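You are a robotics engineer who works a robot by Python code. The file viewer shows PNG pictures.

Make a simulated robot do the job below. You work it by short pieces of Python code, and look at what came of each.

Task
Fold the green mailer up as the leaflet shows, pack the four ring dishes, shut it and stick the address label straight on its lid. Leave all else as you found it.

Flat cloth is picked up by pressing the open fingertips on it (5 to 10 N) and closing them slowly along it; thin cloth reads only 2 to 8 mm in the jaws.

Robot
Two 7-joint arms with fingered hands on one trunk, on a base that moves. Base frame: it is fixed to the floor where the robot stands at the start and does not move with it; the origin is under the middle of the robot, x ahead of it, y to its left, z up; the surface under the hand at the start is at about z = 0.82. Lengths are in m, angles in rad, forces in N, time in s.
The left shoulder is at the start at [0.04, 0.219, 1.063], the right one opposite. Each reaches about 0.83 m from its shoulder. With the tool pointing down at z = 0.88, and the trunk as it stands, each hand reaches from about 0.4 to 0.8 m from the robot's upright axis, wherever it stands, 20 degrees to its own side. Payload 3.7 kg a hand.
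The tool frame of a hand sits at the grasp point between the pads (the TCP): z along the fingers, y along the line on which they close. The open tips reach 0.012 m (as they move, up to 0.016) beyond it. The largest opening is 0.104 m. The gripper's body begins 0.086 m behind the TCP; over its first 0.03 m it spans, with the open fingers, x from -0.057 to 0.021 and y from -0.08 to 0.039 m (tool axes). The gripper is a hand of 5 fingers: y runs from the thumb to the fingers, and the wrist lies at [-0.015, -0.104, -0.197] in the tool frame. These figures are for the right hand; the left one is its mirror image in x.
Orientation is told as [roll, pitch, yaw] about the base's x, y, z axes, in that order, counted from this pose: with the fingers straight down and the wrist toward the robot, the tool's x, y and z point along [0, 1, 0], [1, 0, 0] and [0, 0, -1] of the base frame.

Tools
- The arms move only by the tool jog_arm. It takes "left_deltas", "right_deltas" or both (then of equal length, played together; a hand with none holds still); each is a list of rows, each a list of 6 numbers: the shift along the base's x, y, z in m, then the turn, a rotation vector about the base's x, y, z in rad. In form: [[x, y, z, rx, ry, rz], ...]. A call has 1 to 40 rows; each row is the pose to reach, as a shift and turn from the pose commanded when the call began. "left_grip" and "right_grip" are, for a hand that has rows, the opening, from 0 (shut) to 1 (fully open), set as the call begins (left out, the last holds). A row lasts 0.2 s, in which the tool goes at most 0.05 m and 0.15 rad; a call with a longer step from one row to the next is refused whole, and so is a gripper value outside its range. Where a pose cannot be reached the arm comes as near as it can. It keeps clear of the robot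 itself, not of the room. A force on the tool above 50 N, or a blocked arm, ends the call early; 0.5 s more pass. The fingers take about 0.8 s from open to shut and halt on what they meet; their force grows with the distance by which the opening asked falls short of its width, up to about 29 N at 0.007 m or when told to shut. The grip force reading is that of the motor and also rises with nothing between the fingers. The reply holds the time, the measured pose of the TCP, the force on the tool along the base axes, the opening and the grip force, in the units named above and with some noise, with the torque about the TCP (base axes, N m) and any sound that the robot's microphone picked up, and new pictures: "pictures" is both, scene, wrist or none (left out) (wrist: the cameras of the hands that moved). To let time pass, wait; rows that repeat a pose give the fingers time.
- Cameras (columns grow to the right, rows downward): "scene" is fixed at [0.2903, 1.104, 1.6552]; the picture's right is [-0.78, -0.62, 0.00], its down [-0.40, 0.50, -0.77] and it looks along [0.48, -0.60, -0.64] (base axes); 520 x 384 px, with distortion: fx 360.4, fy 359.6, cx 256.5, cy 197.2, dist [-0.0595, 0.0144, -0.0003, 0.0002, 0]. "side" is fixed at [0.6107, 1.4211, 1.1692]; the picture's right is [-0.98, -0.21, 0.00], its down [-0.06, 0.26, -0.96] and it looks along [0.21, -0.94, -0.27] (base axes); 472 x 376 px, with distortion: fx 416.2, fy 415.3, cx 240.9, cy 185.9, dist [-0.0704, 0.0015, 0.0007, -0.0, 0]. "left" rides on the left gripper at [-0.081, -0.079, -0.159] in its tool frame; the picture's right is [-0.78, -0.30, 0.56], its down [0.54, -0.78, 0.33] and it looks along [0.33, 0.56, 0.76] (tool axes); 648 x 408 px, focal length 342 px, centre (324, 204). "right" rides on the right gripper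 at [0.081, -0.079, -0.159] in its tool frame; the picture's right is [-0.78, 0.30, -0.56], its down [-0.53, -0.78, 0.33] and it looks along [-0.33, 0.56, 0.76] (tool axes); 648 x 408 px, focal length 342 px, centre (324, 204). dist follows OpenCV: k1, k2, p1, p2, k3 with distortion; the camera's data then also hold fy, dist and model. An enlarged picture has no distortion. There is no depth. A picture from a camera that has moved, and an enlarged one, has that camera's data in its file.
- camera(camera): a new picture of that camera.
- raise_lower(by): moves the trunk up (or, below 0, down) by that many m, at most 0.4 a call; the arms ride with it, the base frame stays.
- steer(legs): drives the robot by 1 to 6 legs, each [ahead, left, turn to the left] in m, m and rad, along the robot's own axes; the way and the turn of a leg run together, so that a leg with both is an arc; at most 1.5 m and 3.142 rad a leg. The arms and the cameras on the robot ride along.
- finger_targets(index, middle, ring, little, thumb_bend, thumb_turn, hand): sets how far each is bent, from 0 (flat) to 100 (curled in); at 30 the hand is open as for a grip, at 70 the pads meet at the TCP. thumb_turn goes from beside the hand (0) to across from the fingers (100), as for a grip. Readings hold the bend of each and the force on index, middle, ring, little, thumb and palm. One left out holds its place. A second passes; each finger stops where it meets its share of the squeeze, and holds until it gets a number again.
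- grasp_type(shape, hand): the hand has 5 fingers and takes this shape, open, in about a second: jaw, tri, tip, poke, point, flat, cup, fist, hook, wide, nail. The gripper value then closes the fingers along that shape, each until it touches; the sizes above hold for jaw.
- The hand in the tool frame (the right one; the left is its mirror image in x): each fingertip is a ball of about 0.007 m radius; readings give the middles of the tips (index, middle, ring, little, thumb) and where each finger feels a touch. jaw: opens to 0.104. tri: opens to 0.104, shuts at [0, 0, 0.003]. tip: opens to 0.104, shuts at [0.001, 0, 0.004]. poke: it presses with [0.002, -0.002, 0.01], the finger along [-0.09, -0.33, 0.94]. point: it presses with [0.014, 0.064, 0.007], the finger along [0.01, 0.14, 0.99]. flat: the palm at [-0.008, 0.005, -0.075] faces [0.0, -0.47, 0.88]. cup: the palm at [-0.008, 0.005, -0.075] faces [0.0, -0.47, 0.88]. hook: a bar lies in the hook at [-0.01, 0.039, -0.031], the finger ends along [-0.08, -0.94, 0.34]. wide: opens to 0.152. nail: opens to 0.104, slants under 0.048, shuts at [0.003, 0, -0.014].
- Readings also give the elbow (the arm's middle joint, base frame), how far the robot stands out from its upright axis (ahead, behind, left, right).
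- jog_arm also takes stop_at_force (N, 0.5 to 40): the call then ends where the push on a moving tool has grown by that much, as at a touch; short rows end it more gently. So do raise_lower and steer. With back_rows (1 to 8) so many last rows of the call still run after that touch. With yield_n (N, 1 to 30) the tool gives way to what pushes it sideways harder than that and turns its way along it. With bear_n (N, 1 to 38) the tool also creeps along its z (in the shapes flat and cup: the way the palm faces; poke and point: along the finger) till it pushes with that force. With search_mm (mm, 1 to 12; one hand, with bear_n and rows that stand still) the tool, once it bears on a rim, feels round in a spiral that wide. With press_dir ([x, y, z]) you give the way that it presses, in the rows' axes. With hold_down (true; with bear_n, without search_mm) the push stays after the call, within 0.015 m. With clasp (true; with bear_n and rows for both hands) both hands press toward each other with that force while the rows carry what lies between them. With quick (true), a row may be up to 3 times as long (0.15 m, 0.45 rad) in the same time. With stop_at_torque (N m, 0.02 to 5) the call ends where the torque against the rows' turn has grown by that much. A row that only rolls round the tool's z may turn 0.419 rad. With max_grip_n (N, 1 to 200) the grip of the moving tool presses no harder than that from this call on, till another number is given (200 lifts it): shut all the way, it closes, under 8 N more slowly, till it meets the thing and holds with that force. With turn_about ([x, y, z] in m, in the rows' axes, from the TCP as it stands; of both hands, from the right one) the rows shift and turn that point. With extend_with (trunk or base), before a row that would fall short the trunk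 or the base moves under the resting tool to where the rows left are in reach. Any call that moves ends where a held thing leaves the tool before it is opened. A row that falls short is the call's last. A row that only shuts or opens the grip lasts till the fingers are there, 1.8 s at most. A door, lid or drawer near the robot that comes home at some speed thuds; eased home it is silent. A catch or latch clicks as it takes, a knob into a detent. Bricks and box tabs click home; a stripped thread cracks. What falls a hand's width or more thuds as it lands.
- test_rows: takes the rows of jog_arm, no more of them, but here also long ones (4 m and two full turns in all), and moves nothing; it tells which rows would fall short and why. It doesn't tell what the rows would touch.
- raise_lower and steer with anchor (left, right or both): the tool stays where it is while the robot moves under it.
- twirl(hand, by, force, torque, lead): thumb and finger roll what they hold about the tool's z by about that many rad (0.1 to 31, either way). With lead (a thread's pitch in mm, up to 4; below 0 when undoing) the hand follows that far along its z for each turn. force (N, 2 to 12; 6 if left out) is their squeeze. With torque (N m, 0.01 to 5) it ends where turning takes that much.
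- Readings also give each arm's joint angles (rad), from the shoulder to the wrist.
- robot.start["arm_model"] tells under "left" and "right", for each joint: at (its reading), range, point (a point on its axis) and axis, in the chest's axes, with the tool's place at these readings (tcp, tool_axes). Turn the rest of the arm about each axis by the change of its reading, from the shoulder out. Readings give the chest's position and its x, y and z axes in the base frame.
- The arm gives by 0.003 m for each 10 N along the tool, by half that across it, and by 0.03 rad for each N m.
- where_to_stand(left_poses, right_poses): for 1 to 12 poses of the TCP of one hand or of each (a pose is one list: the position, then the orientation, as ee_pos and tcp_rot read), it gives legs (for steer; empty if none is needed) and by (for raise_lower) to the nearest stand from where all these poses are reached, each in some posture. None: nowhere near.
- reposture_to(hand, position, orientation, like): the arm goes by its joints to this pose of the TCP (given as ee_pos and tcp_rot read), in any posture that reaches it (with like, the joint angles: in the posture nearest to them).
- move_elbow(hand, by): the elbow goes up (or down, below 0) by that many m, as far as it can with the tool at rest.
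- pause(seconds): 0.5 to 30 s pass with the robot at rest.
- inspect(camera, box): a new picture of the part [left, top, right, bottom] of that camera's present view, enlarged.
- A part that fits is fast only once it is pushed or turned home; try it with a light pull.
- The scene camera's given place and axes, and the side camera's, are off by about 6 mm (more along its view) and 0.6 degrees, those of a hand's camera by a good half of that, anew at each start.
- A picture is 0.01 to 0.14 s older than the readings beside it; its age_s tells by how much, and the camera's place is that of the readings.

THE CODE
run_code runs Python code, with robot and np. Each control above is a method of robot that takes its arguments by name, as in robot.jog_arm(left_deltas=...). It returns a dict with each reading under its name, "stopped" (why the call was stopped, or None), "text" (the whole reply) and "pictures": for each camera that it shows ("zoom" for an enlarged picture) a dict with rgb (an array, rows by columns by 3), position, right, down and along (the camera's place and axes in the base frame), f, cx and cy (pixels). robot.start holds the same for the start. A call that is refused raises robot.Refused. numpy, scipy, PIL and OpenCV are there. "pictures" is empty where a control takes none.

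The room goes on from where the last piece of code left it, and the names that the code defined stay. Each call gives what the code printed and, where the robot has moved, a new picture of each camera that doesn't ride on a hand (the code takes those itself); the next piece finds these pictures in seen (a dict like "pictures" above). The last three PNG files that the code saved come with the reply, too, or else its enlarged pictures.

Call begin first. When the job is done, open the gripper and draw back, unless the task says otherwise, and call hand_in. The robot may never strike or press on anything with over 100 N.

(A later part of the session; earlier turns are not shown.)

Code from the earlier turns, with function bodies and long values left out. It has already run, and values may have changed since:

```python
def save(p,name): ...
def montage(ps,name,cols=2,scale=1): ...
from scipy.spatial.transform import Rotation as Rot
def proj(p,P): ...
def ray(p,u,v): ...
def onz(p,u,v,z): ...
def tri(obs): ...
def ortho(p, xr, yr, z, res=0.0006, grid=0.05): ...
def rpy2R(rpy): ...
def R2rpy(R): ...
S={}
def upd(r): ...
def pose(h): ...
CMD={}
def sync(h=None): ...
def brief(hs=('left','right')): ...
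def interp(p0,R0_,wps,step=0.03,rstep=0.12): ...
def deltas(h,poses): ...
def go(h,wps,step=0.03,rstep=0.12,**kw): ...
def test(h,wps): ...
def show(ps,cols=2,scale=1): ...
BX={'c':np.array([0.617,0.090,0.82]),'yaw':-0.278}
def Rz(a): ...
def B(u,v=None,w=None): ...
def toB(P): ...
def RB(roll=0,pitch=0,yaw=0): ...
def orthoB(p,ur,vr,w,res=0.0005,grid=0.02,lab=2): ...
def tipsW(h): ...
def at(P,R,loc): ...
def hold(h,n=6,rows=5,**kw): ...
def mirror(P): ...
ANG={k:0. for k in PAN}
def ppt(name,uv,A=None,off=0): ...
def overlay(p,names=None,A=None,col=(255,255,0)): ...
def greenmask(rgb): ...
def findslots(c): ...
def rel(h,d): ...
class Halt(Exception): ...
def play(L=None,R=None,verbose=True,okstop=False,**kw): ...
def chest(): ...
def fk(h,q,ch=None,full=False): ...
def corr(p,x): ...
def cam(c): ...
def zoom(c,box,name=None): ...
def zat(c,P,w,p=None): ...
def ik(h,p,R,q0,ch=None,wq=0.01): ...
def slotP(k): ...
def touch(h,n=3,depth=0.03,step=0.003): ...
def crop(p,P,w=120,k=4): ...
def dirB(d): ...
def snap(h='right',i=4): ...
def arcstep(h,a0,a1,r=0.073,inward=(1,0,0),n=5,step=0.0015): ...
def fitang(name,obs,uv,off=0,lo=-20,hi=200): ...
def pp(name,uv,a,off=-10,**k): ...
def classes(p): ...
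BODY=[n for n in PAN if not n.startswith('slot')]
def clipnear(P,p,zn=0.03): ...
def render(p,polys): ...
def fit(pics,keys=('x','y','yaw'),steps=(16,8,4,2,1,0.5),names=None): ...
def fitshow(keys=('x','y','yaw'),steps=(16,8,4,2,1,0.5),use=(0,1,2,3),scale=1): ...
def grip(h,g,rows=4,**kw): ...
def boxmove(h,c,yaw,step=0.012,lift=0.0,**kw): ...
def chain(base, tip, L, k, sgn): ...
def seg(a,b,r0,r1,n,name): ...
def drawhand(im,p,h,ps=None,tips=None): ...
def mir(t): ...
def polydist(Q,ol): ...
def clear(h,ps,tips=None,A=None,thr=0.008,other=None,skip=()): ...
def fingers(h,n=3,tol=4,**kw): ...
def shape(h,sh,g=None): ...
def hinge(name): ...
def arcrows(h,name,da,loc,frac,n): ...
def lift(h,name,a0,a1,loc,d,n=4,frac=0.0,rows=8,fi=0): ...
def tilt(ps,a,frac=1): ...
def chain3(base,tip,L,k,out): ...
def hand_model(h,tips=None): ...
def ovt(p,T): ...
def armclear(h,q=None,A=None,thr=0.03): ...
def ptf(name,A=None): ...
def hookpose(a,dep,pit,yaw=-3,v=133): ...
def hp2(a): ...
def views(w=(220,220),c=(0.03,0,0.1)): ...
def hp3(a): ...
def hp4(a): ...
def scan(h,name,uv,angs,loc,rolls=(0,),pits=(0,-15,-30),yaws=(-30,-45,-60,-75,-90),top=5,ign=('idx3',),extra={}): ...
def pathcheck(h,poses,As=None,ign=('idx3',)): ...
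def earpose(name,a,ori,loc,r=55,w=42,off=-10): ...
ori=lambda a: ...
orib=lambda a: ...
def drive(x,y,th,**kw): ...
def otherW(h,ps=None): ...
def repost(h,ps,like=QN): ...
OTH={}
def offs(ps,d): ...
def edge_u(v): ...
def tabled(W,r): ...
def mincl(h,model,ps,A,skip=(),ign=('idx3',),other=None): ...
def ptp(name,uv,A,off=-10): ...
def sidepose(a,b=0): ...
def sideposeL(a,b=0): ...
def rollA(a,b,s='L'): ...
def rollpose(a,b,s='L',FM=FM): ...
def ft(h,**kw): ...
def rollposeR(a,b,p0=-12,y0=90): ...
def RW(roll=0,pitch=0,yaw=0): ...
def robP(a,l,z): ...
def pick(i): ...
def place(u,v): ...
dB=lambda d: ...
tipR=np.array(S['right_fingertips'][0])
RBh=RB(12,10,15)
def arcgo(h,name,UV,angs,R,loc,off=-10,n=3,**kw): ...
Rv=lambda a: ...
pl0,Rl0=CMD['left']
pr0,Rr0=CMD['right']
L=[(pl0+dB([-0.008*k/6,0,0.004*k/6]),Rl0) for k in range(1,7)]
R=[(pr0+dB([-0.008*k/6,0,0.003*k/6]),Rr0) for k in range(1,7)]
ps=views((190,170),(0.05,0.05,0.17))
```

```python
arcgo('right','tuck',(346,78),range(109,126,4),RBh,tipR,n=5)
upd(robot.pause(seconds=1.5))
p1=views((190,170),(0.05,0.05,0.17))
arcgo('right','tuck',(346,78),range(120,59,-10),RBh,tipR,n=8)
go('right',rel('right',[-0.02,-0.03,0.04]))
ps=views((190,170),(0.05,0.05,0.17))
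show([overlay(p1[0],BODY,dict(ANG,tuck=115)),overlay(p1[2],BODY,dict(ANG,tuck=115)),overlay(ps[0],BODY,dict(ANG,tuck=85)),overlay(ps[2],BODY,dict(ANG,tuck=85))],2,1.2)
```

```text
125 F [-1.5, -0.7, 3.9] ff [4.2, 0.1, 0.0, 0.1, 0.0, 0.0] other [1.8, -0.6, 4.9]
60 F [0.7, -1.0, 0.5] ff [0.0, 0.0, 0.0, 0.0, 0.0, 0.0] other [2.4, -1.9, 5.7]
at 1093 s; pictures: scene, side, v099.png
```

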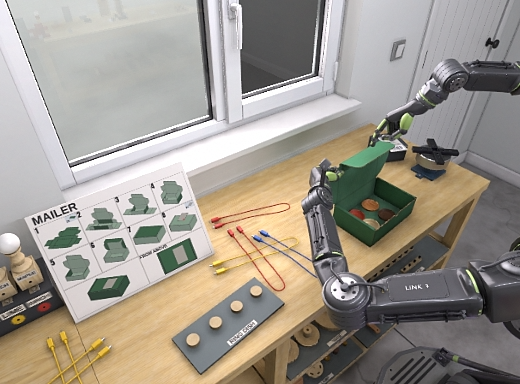

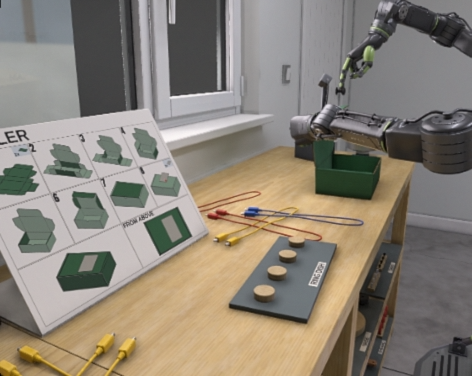

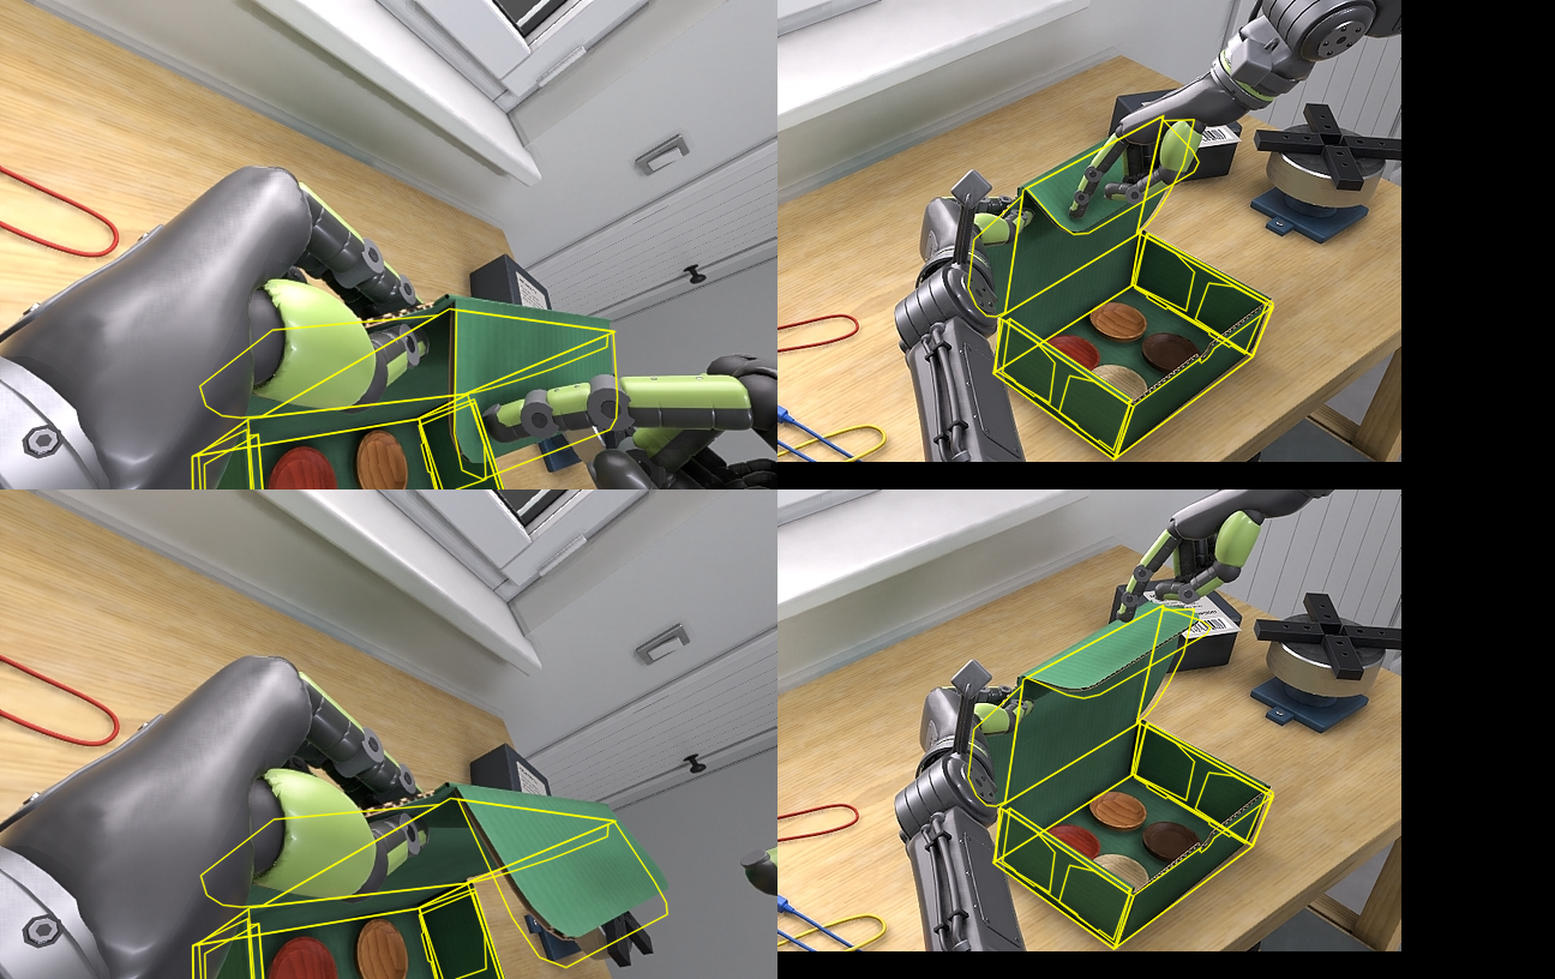

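```python
sync('left')
go('left',rel('left',[0,0,0.002]),step=0.001); brief(['left'])
grip('left',0.45,5)
go('left',rel('left',[0,0.10,0.02]),step=0.015)
go('right',[(B(-0.10,-0.12,0.30),RB(10,0,25))],step=0.04)
ANG['tuck']=80
ps=views((190,170),(0.05,0.05,0.15)); fit(ps,keys=('x','y','yaw','lid','tuck','wingL'),steps=(4,2,1,0.5))
show([overlay(p,BODY) for p in ps],2,1.2)
```

```text
left pos [0.654  0.2425 1.0116] rpy [-1.369  0.132 -0.259] F [0.8, -0.1, 3.2] w 0.0 ff [16.2, 4.0, 4.7, 3.3, 27.3, 0.1]
fit c [0.5409 0.158  0.8205] yaw -0.1900 {'lid': 4.6, 'tuck': 81.6, 'wingL': 6.0}
at 1100 s; pictures: scene, side, v100.png
```

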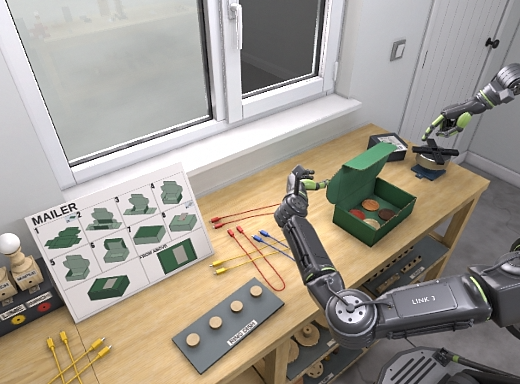

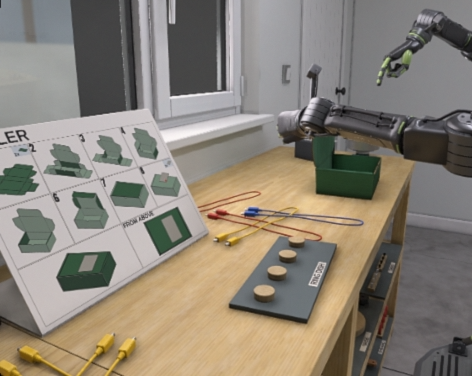

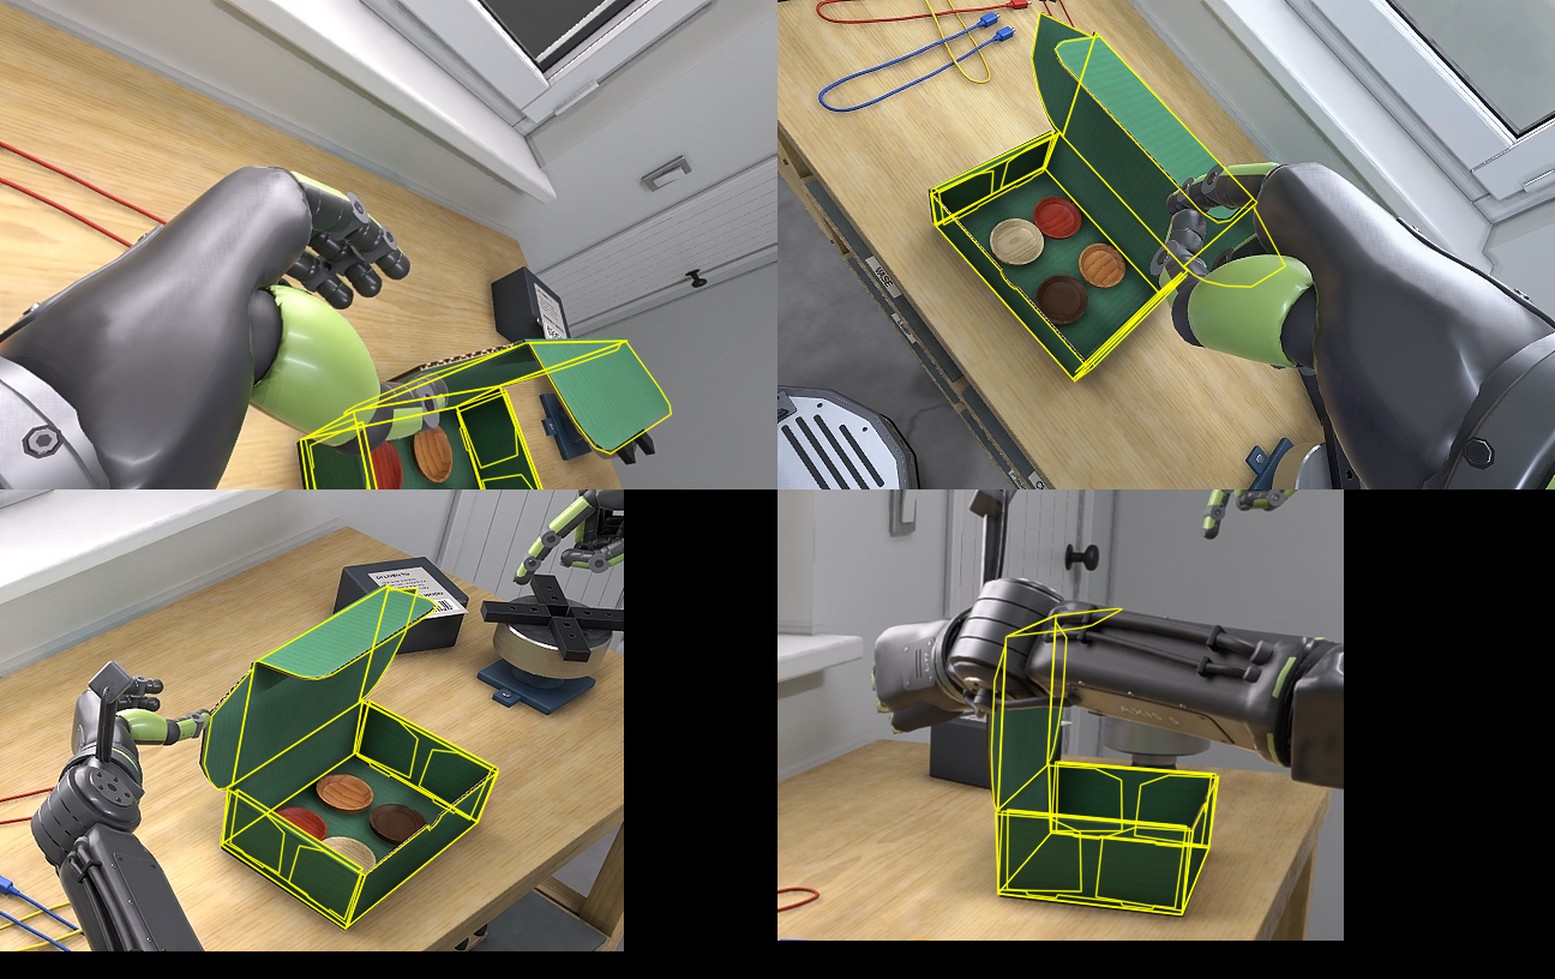

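```python
pr=ps[1]
show([orthoB(zat('right',B(0,0,0.01),260,pr),(-0.1,0.1),(-0.14,0.14),0.013,0.0004)],1,1)
go('left',rel('left',[0,0.06,0.0]),step=0.03)
shape('left','point'); shape('right','tip',0.8); upd(robot.pause(seconds=1))
print(S['right_fingertips'],S['left_fingertips'])
tipL=np.array(S['left_fingertips'][0])
PH=(B(-0.004,0,0.0155),RB(0,0,0))
way=[(B(-0.07,-0.03,0.24),RB(0,0,10)),(B(-0.05,0,0.13),RB(0,0,0)),(B(-0.004,0,0.095),RB(0,0,0)),(B(-0.004,0,0.03),RB(0,0,0))]
pathcheck('right',interp(*CMD['right'],way,0.015),ign=())
print(clear('right',PH,thr=0.02))
OTH['right']=PH
res=scan('left','wingL',(208,155),range(0,131,10),tipL,rolls=(-75,-60,-45),pits=(0,15,-15),yaws=(0,-15,-30),top=12)
OTH['right']=None
```

```text
[[-0.0005, 0.0493, 0.0043], [-0.009, -0.0045, -0.0473], [-0.0254, -0.0072, -0.0541], [-0.037, -0.0085, -0.0622], [-0.0001, -0.0501, 0.0029]] [[-0.0138, 0.0611, -0.0001], [0.0084, -0.0062, -0.0577], [0.0245, -0.0088, -0.0608], [0.0361, -0.0096, -0.0669], [-0.0186, 0.0301, -0.0261]]
  check right 8.0 ('th2-front', 24) every row is in reach
{'idx2-base': 18, 'idx3-base': 1, 'th3-base': 2, 'th1-front': 18, 'th2-front': 7, 'th3-front': 11, 'idx3-table': 4, 'th3-table': 6}
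    (6.1, (-75, 15, -15), 'idx2-wingL', 0)
    (5.1, (-60, -15, -30), 'idx2-wingL', 130)
    (5.1, (-75, 0, -15), 'idx2-wingL', 0)
    (5.0, (-60, 15, -15), 'idx2-wingL', 130)
    (4.6, (-75, -15, -30), 'idx2-wingL', 130)
    (4.5, (-60, 0, -15), 'idx2-wingL', 0)
    (4.0, (-75, -15, -15), 'idx2-wingL', 0)
    (3.9, (-45, -15, -30), 'idx2-wingL', 0)
    (3.7, (-45, 0, -15), 'idx2-wingL', 0)
    (3.5, (-75, 0, -30), 'idx2-wingL', 130)
    (3.3, (-45, 15, 0), 'th3-wingL', 30)
    (3.0, (-60, 0, -30), 'idx2-wingL', 130)
at 1108 s; pictures: scene, side, v101.png
```

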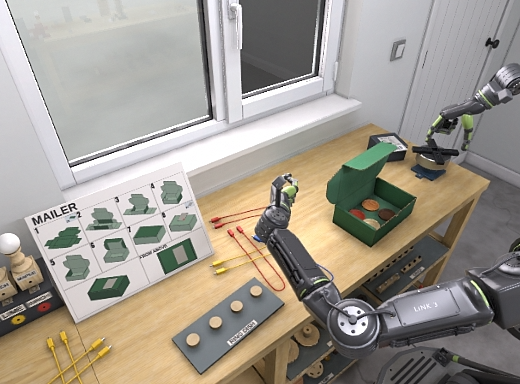

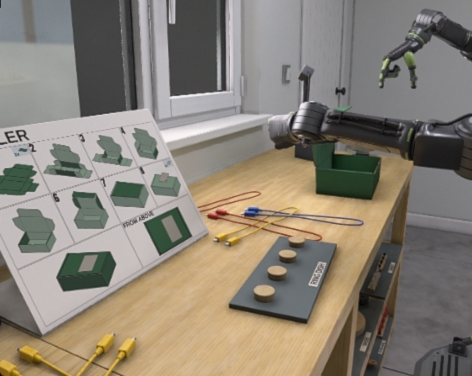

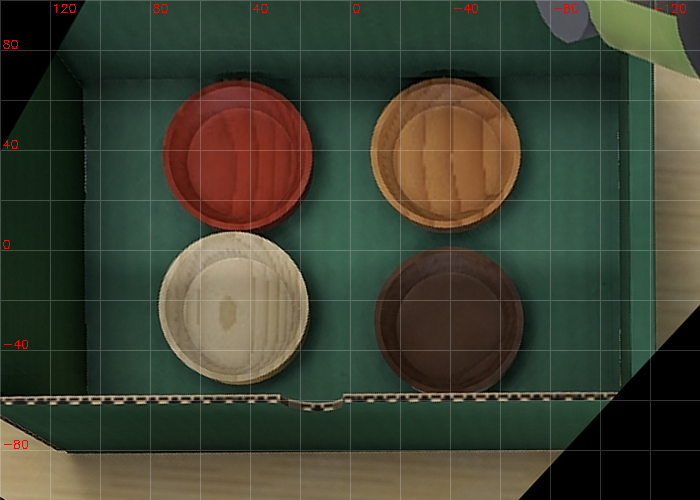

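```python
way=[(B(-0.07,-0.03,0.24),RB(0,0,10)),(B(-0.05,0.002,0.13),RB(0,0,0)),(B(-0.001,0.002,0.095),RB(0,0,0)),(B(-0.001,0.002,0.035),RB(0,0,0))]
go('right',way,step=0.02); print(armclear('right'))
i0=cam('right')
touch('right',3,0.028,0.002); print(toB(tipsW('right'))[[0,4]])
hold('right',16,rows=6); print(toB(tipsW('right'))[[0,4]])
show([i0,cam('right'),zat('scene',B(0,0,0.08),170)],2,1.2)
```

```text
{}
[[ 0.0492  0.0044  0.0099]
 [-0.0502  0.0044  0.0116]]
right pos [0.543  0.1625 0.8358] rpy [ 0.005 -0.005 -0.186] F [-1.2, -0.6, 19.4] w 0.0769 ff [9.9, 0.0, 0.0, 0.0, 9.4, 0.1]
[[ 0.041   0.0049  0.0102]
 [-0.0393  0.0035  0.0111]]
at 1117 s; pictures: scene, side, v102.png
```

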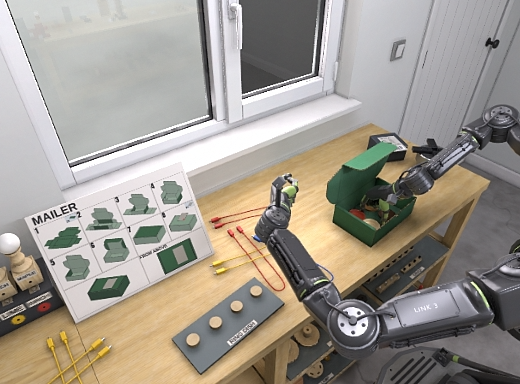

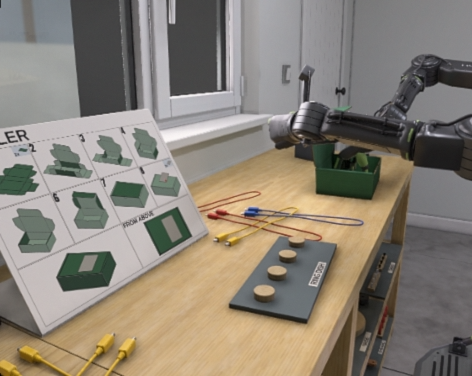

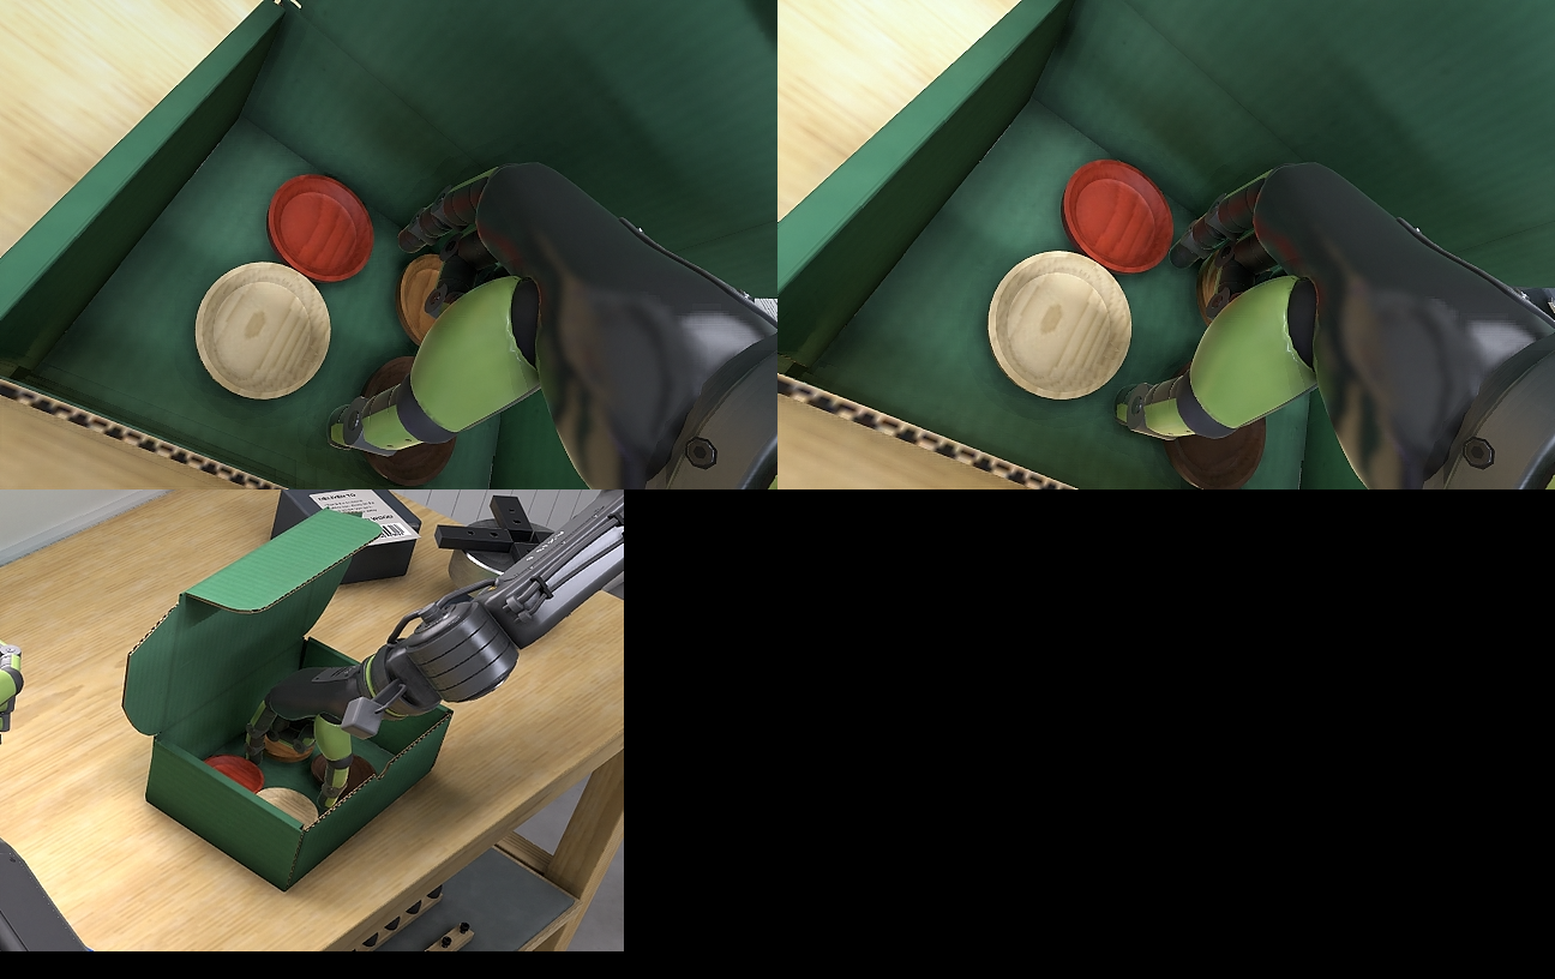

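```python
ANG['wingL']=0
RW_L=RB(-65,8,-15); UVL=(212,154)
p0=at(pp('wingL',UVL,0,off=-18),RW_L,tipL)
way=[offs(p0,[0.005,0.07,0.02]),p0]
c,ok=pathcheck('left',interp(*CMD['left'],way,0.02),ign=())
arc=[at(pp('wingL',UVL,a,off=-10),RW_L,tipL) for a in range(0,131,5)]
print(test('left',way+arc)[:200])
assert ok and c>0.001
go('left',way[:1],step=0.03); go('left',way[1:],step=0.012,stop_at_force=3); print(armclear('left'))
arcgo('left','wingL',UVL,range(-5,61,5),RW_L,tipL,n=5)
ps=views((190,170),(0.05,0.05,0.13)); show([overlay(p,BODY,dict(ANG,wingL=50)) for p in ps],2,1.2)
```

```text
check left 5.4 ('th3-wingL', 8) every row is in reach
every row is in reach
left fingertips at the last pose, as now bent (base frame): [[0.598, 0.233, 0.954], [0.564, 0.318, 0.968], [0.565, 0.329, 0.955], [0.568, 0.339, 0.947], [0.582, 0.266, 0.973]]
{}
15 F [0.6, 0.2, 0.2] ff [0.9, 0.1, 0.0, 0.1, 0.1, 0.0] other [3.7, -1.3, 16.0]
40 F [1.9, 0.4, 1.6] ff [2.0, 0.0, 0.0, 0.0, 0.0, 0.0] other [4.2, -1.1, 15.7]
60 F [3.6, 5.1, 0.5] ff [4.5, 0.0, 0.1, 0.1, 2.7, 0.0] other [1.2, -1.3, 16.6]
at 1127 s; pictures: scene, side, v103.png
```

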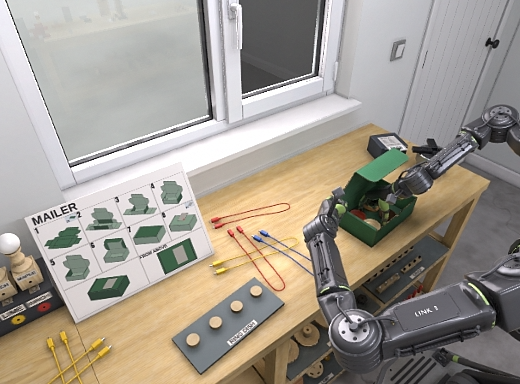

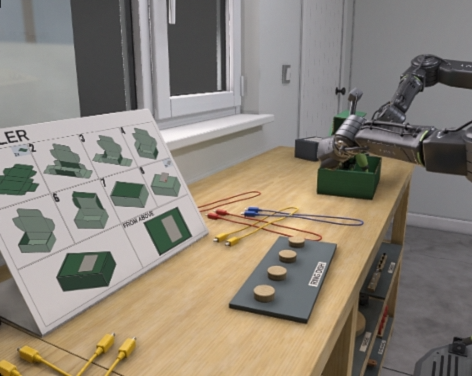

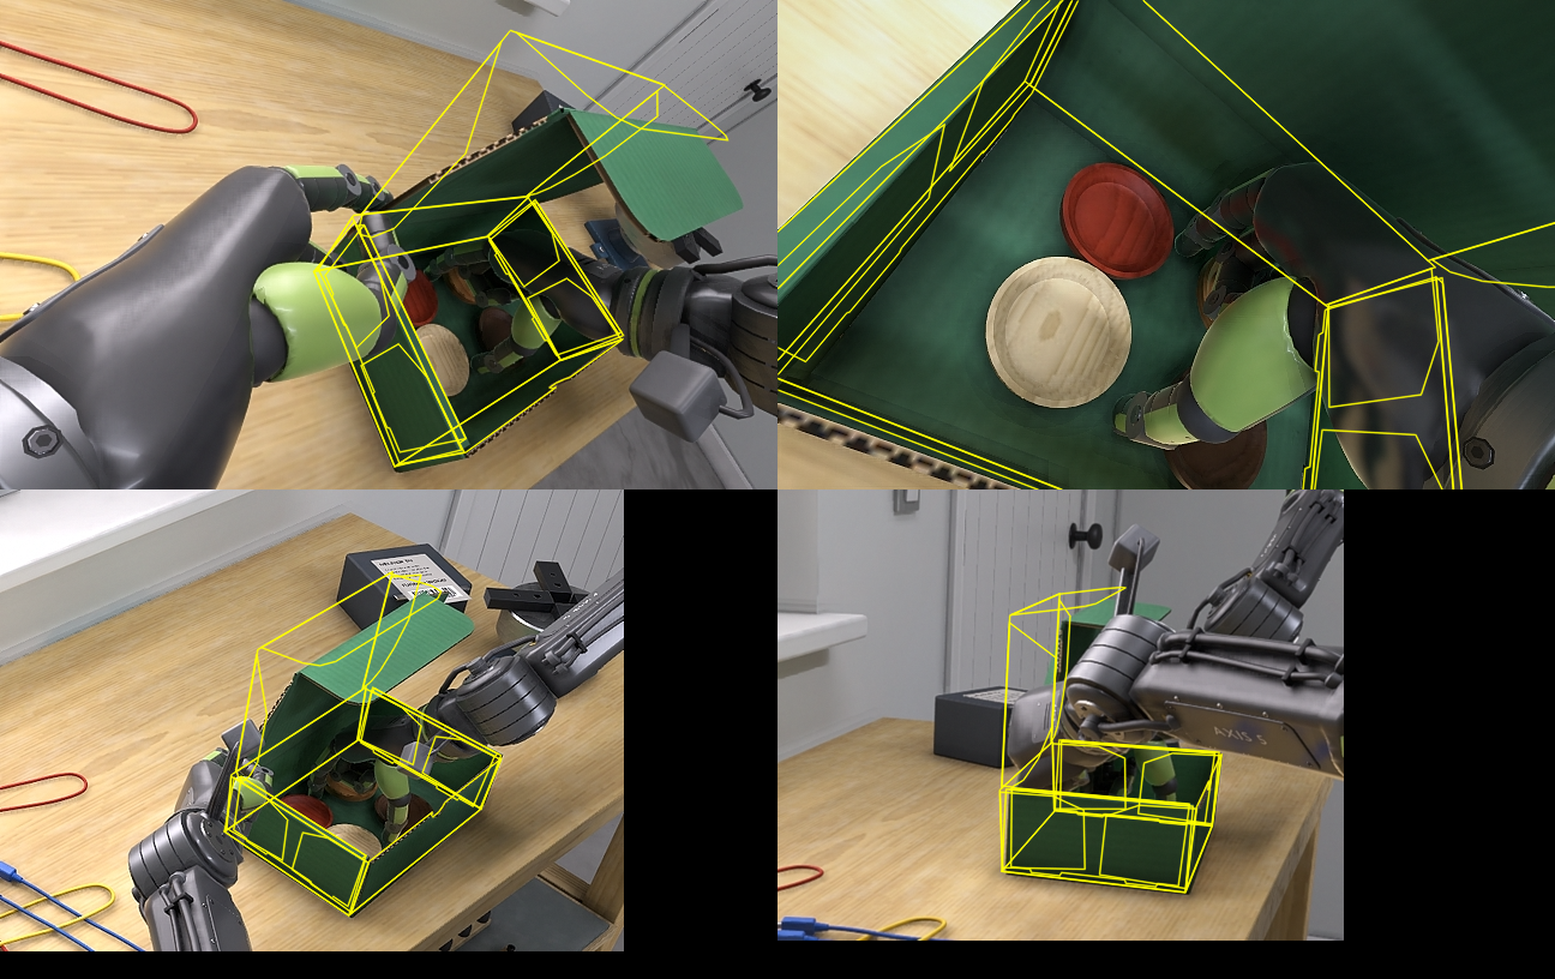

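```python
A0=dict(ANG); ANG['lid']=25; ANG['wingL']=25
fit(ps,keys=('lid','wingL','tuck','x','y','yaw'),steps=(4,2,1,0.5)); A1=dict(ANG)
ims=[overlay(ps[0],BODY),zat('scene',B(0.06,0.12,0.1),80)]
ANG.update(A0)
arcgo('left','wingL',UVL,range(55,-11,-8),RW_L,tipL,n=10)
go('left',rel('left',[0.005,0.07,0.01]))
ps=views((190,170),(0.05,0.05,0.13)); fit(ps,keys=('lid','wingL','tuck','x','y','yaw'),steps=(4,2,1,0.5))
show(ims+[overlay(ps[0],BODY),overlay(ps[2],BODY)],2,1.2)
```

```text
fit c [0.5408 0.1576 0.8205] yaw -0.1850 {'lid': 21.8, 'wingL': 24.6, 'tuck': 74.8}
-9 F [-0.8, 0.7, 0.5] ff [0.1, 0.1, 0.0, 0.1, 0.0, 0.0] other [0.2, -2.0, 15.9]
fit c [0.5402 0.1572 0.8205] yaw -0.1800 {'lid': 16.6, 'wingL': 9.2, 'tuck': 78.0}
at 1130 s; pictures: scene, side, v104.png
```

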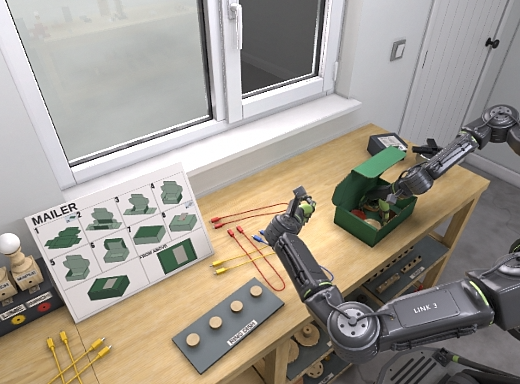

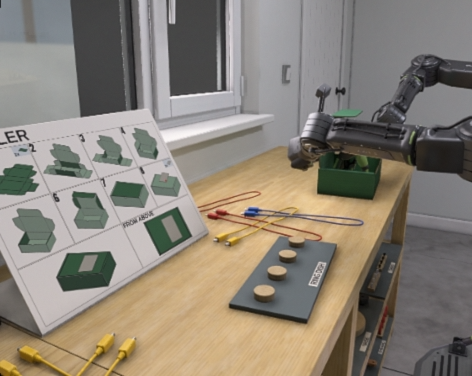

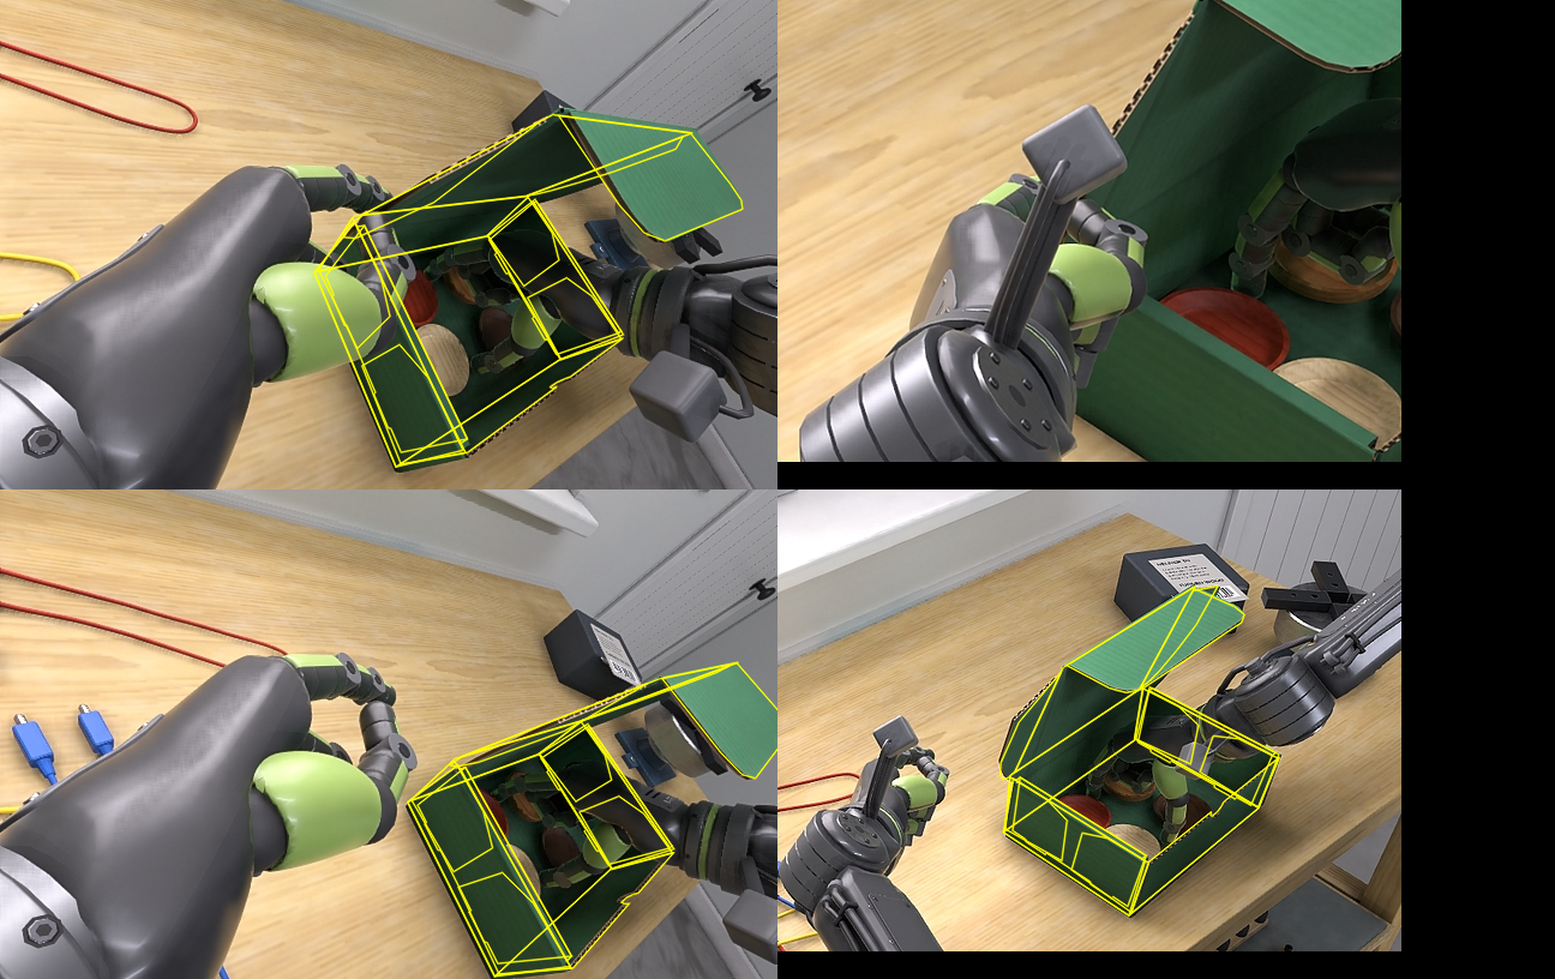

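```python
def wingpose(h,name,th,R,tip,fu=240,A=None):
    sg=1 if name.endswith('L') else -1
    AA=dict(ANG); AA.update(A or {}); AA[name]=th
    Rw,tw=ptf(name,AA); Rw=Rz(BX['yaw'])@Rw
    fd=R@np.array([0,0.05,1.]); q=Rw.T@fd   # finger direction in wing frame: (flat u, flat v, normal)
    a=np.arctan2(-q[2],-sg*q[1])            # angle between finger and the wing (edge->crease), >0: finger passes behind
    a=max(a,0)
    d=63+9.0*np.sin(a)-12*np.cos(a); off=-1.5-8.5*np.cos(a)-12*np.sin(a)
    return at(B(ppt(name,(fu,sg*(107.5+d)),AA,off)),R,tip),np.degrees(a)
M=hand_model('left'); O=otherW('left'); res=[]
for ro in(0,-15,-30,-45):
  for pi in(-35,-50,-65):
    for ya in(-20,-30,-40):
        R=RB(ro,pi,ya); fd=Rz(-BX['yaw'])@R@np.array([0,0.05,1.]); psi=np.degrees(np.arctan2(-fd[1],fd[0]))
        c=min(mincl('left',M,wingpose('left','wingL',a,R,tipL,A={'lid':-5})[0],{'wingL':a,'lid':-5},ign=('idx3','idx2'),other=O)+(a,) for a in range(5,131,15))
        res.append((round(c[0]*1000,1),(ro,pi,ya),round(psi),c[1],c[2]))
res.sort(reverse=True)
for r_ in res: print(r_)
```

```text
(20.7, (0, -50, -40), 40, 'th3-wingL', 5)
(19.8, (-15, -50, -40), 59, 'th3-wingL', 5)
(19.3, (-45, -35, -40), 98, 'th3-wingL', 5)
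(19.2, (-15, -50, -30), 49, 'th3-wingL', 5)
(18.8, (-30, -50, -40), 76, 'th3-wingL', 5)
(18.4, (-45, -35, -30), 88, 'th3-wingL', 5)
(18.2, (-30, -50, -30), 66, 'th3-wingL', 5)
(18.2, (-45, -35, -20), 78, 'th3-wingL', 5)
(18.0, (-45, -50, -40), 91, 'th3-wingL', 5)
(17.7, (-30, -35, -20), 63, 'idx1-wingL', 35)
(17.7, (-30, -50, -20), 56, 'th3-wingL', 5)
(17.3, (-45, -50, -30), 81, 'th3-wingL', 5)
(17.0, (-30, -35, -30), 73, 'idx1-wingL', 20)
(16.7, (-45, -50, -20), 71, 'th3-wingL', 5)
(16.6, (0, -65, -40), 40, 'th3-wingL', 5)
(16.5, (-30, -35, -40), 83, 'idx1-wingL', 5)
(16.4, (-15, -65, -40), 56, 'th3-wingL', 35)
(16.0, (-30, -65, -40), 72, 'th3-wingL', 5)
(15.7, (-15, -65, -30), 46, 'th3-wingL', 5)
(15.4, (-15, -35, -30), 54, 'idx1-wingL', 35)
(15.3, (-45, -65, -40), 87, 'th3-wingL', 5)
(15.2, (-30, -65, -30), 62, 'th3-wingL', 5)
(14.9, (0, -35, -40), 40, 'idx1-wingL', 5)
(14.9, (-15, -65, -20), 36, 'th3-wingL', 5)
(14.5, (-15, -35, -40), 64, 'idx1-wingL', 35)
(14.5, (-45, -65, -30), 77, 'th3-wingL', 5)
(14.4, (-30, -65, -20), 52, 'th3-wingL', 5)
(13.7, (-45, -65, -20), 67, 'th3-wingL', 5)
(11.6, (-15, -50, -20), 39, 'palm-OTHER', 125)
(11.5, (0, -65, -30), 30, 'palm-OTHER', 125)
(7.4, (0, -35, -30), 30, 'th1-OTHER', 125)
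(6.8, (0, -50, -30), 30, 'palm-OTHER', 125)
(6.7, (-15, -35, -20), 44, 'th1-OTHER', 125)
(-6.7, (0, -65, -20), 20, 'palm-OTHER', 125)
(-10.9, (0, -35, -20), 20, 'th1-OTHER', 125)
(-15.9, (0, -50, -20), 20, 'palm-OTHER', 125)
at 1130 s; pictures: none, as the robot has not moved
```

```python
RW_L=RB(0,-50,-40)
angs=list(np.arange(22,-15,-3.))
arc=[at(pp('lid',(225,96),a,off=7),RW_L,tipL) for a in angs]
way=[offs(arc[0],[-0.05,0.12,0.02]),offs(arc[0],[-0.02,0.02,0.0]),arc[0]]
c,ok=pathcheck('left',interp(*CMD['left'],way,0.015),ign=())
c2,ok2=pathcheck('left',arc,[{'lid':min(a,ANG['lid'])} for a in angs])
assert c>0.002 and c2>0.002 and ok and ok2
go('left',way,step=0.025); print(armclear('left'))
play(L=arc); brief()
play(L=arc[::-1][::2]); go('left',way[1::-1],step=0.03)
ANG['lid']=-4
ps=views((190,170),(0.05,0.05,0.13)); fit(ps,keys=('lid','wingL','tuck','x','y','yaw'),steps=(4,2,1,0.5))
show([overlay(p,BODY) for p in ps],2,1.2)
```

```text
check left 6.2 ('idx3-lid', 21) every row is in reach
  check left 2.8 ('ring1-wingL', 12) every row is in reach
{}
left pos [0.6396 0.2708 0.9193] rpy [-0.006 -0.875 -0.87 ] F [-3.0, 1.2, -0.2] w 0.0 ff [2.7, 0.1, 0.0, 0.0, 0.0, 0.0]
right pos [0.5433 0.1621 0.8335] rpy [ 0.002 -0.001 -0.19 ] F [1.7, -1.5, 15.7] w 0.0814 ff [4.6, 0.0, 0.1, 0.0, 10.9, 0.0]
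fit c [0.5397 0.1573 0.8205] yaw -0.1850 {'lid': -0.8, 'wingL': 4.4, 'tuck': 80.8}
at 1142 s; pictures: scene, side, v105.png
```

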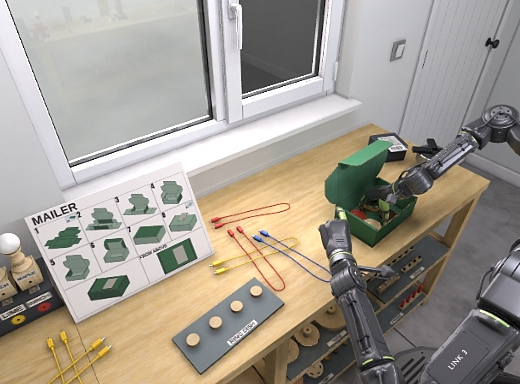

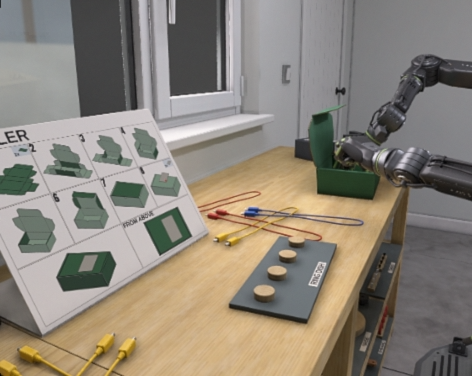

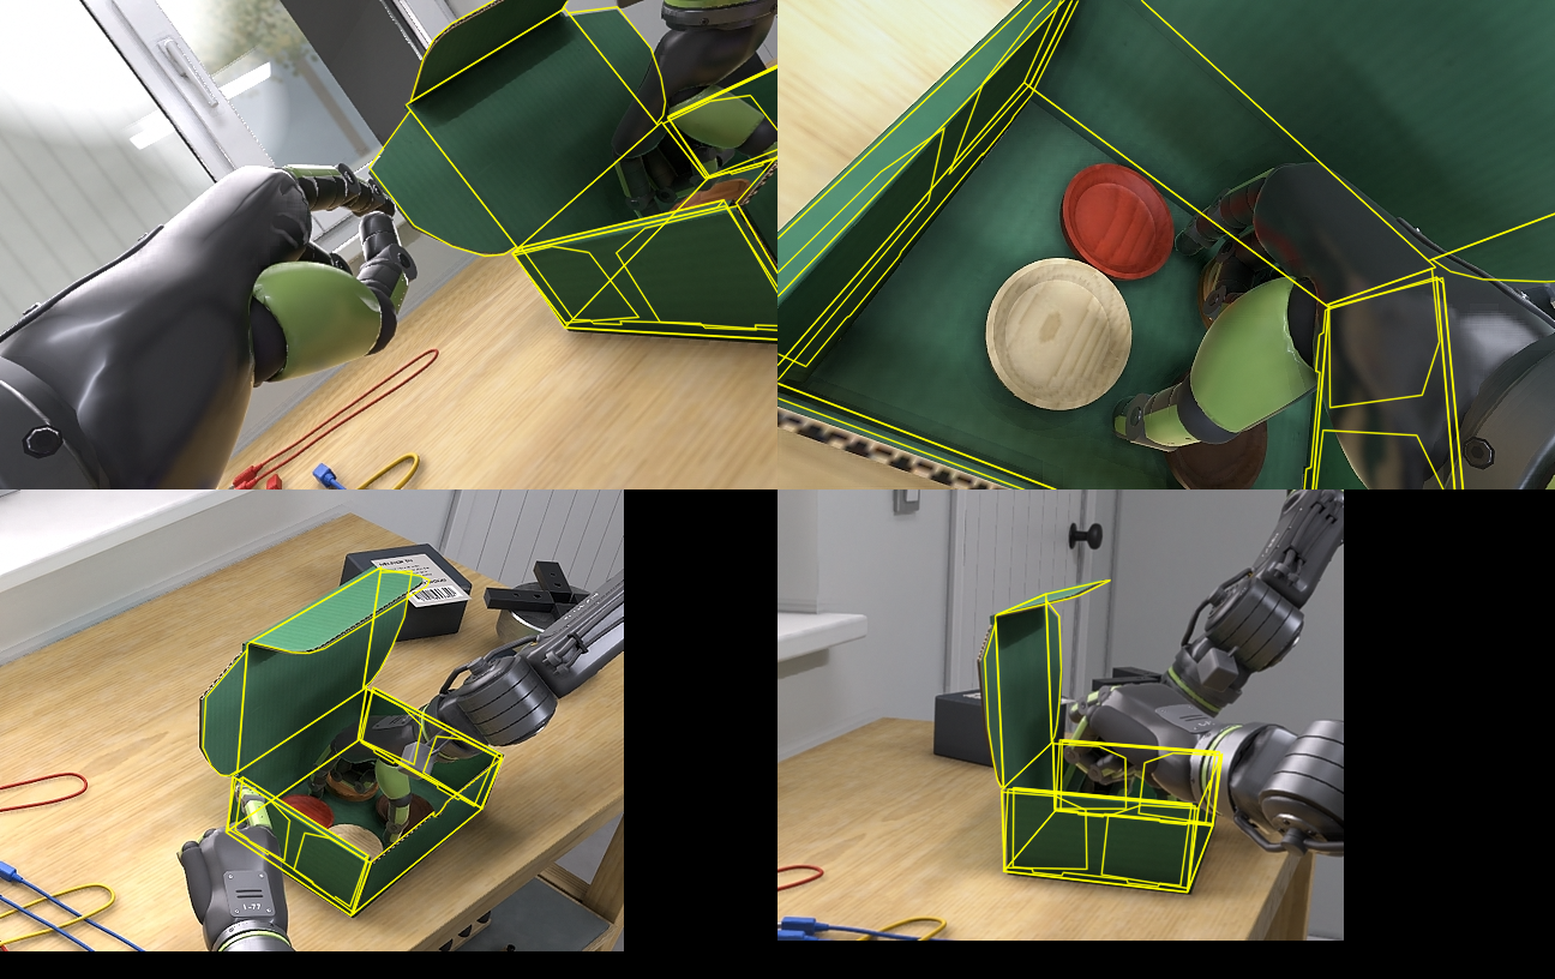

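```python
def wp(h,name,th,lid,R,tip,fu=230,extra=0):
    p=wingpose(h,name,th,R,tip,fu,{'lid':lid})[0]
    return offs(p,[0,-extra*(1 if name.endswith('L') else -1),0])
def FB(h): return np.round(Rz(-BX['yaw'])@np.array(S[h+'_contact_force']),1)
p0=wp('left','wingL',4,-1,RW_L,tipL,extra=-0.008)
way=[offs(p0,[-0.04,0.06,0.0]),offs(p0,[0.0,0.02,0]),p0]
c,ok=pathcheck('left',interp(*CMD['left'],way,0.012),ign=()); assert ok and c>0.001
go('left',way,step=0.02)
for th,lid,ex in[(4,-1,-0.002),(7,2,0),(11,4,0.001),(15,5,0.002),(20,5,0.003),(26,5,0.004),(33,4,0.004),(40,4,0.004)]:
    go('left',wp('left','wingL',th,lid,RW_L,tipL,extra=ex),step=0.003)
    print(th,FB('left'),S['left_finger forces'],FB('right'))
    if np.linalg.norm(FB('left'))>9: break
ps=views((170,170),(0.05,0.08,0.13)); ANG.update(wingL=th-5,lid=6); fit(ps,keys=('lid','wingL'),steps=(8,4,2,1))
show([overlay(p,BODY) for p in (ps[0],ps[2])],2,1.2)
```

```text
check left 8.0 ('idx3-wingL', 12) every row is in reach
4 [ 0.6 -0.1  0.4] [0.1, 0.0, 0.1, 0.0, 0.0, 0.0] [ 1.  -0.6 16. ]
7 [ 0.4  1.1 -0.4] [1.3, 0.0, 0.0, 0.0, 0.0, 0.0] [ 1.6 -0.9 16.2]
11 [ 0.8  3.7 -0.9] [2.9, 0.1, 0.0, 0.0, 0.1, 0.0] [ 2.3 -1.9 16.7]
15 [ 0.8  2.8 -2. ] [4.5, 0.1, 0.0, 0.0, 0.1, 0.0] [ 1.4 -1.2 16.3]
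20 [-0.8  7.4 -0.7] [6.4, 0.1, 0.0, 0.1, 0.0, 0.0] [ 0.7 -0.3 16.2]
26 [-0.8  6.5  1.9] [5.6, 0.0, 0.0, 0.0, 0.0, 0.1] [ 1.7 -1.1 16. ]
33 [-0.1  3.6  1.5] [4.3, 0.1, 0.0, 0.0, 0.1, 0.1] [ 2.9 -1.4 14.9]
40 [0.3 3.8 1.2] [2.8, 0.1, 0.0, 0.0, 0.0, 0.0] [ 2.6 -0.8 17.3]
fit c [0.5397 0.1573 0.8205] yaw -0.1850 {'lid': 0.4, 'wingL': 47.0}
at 1151 s; pictures: scene, side, v106.png
```

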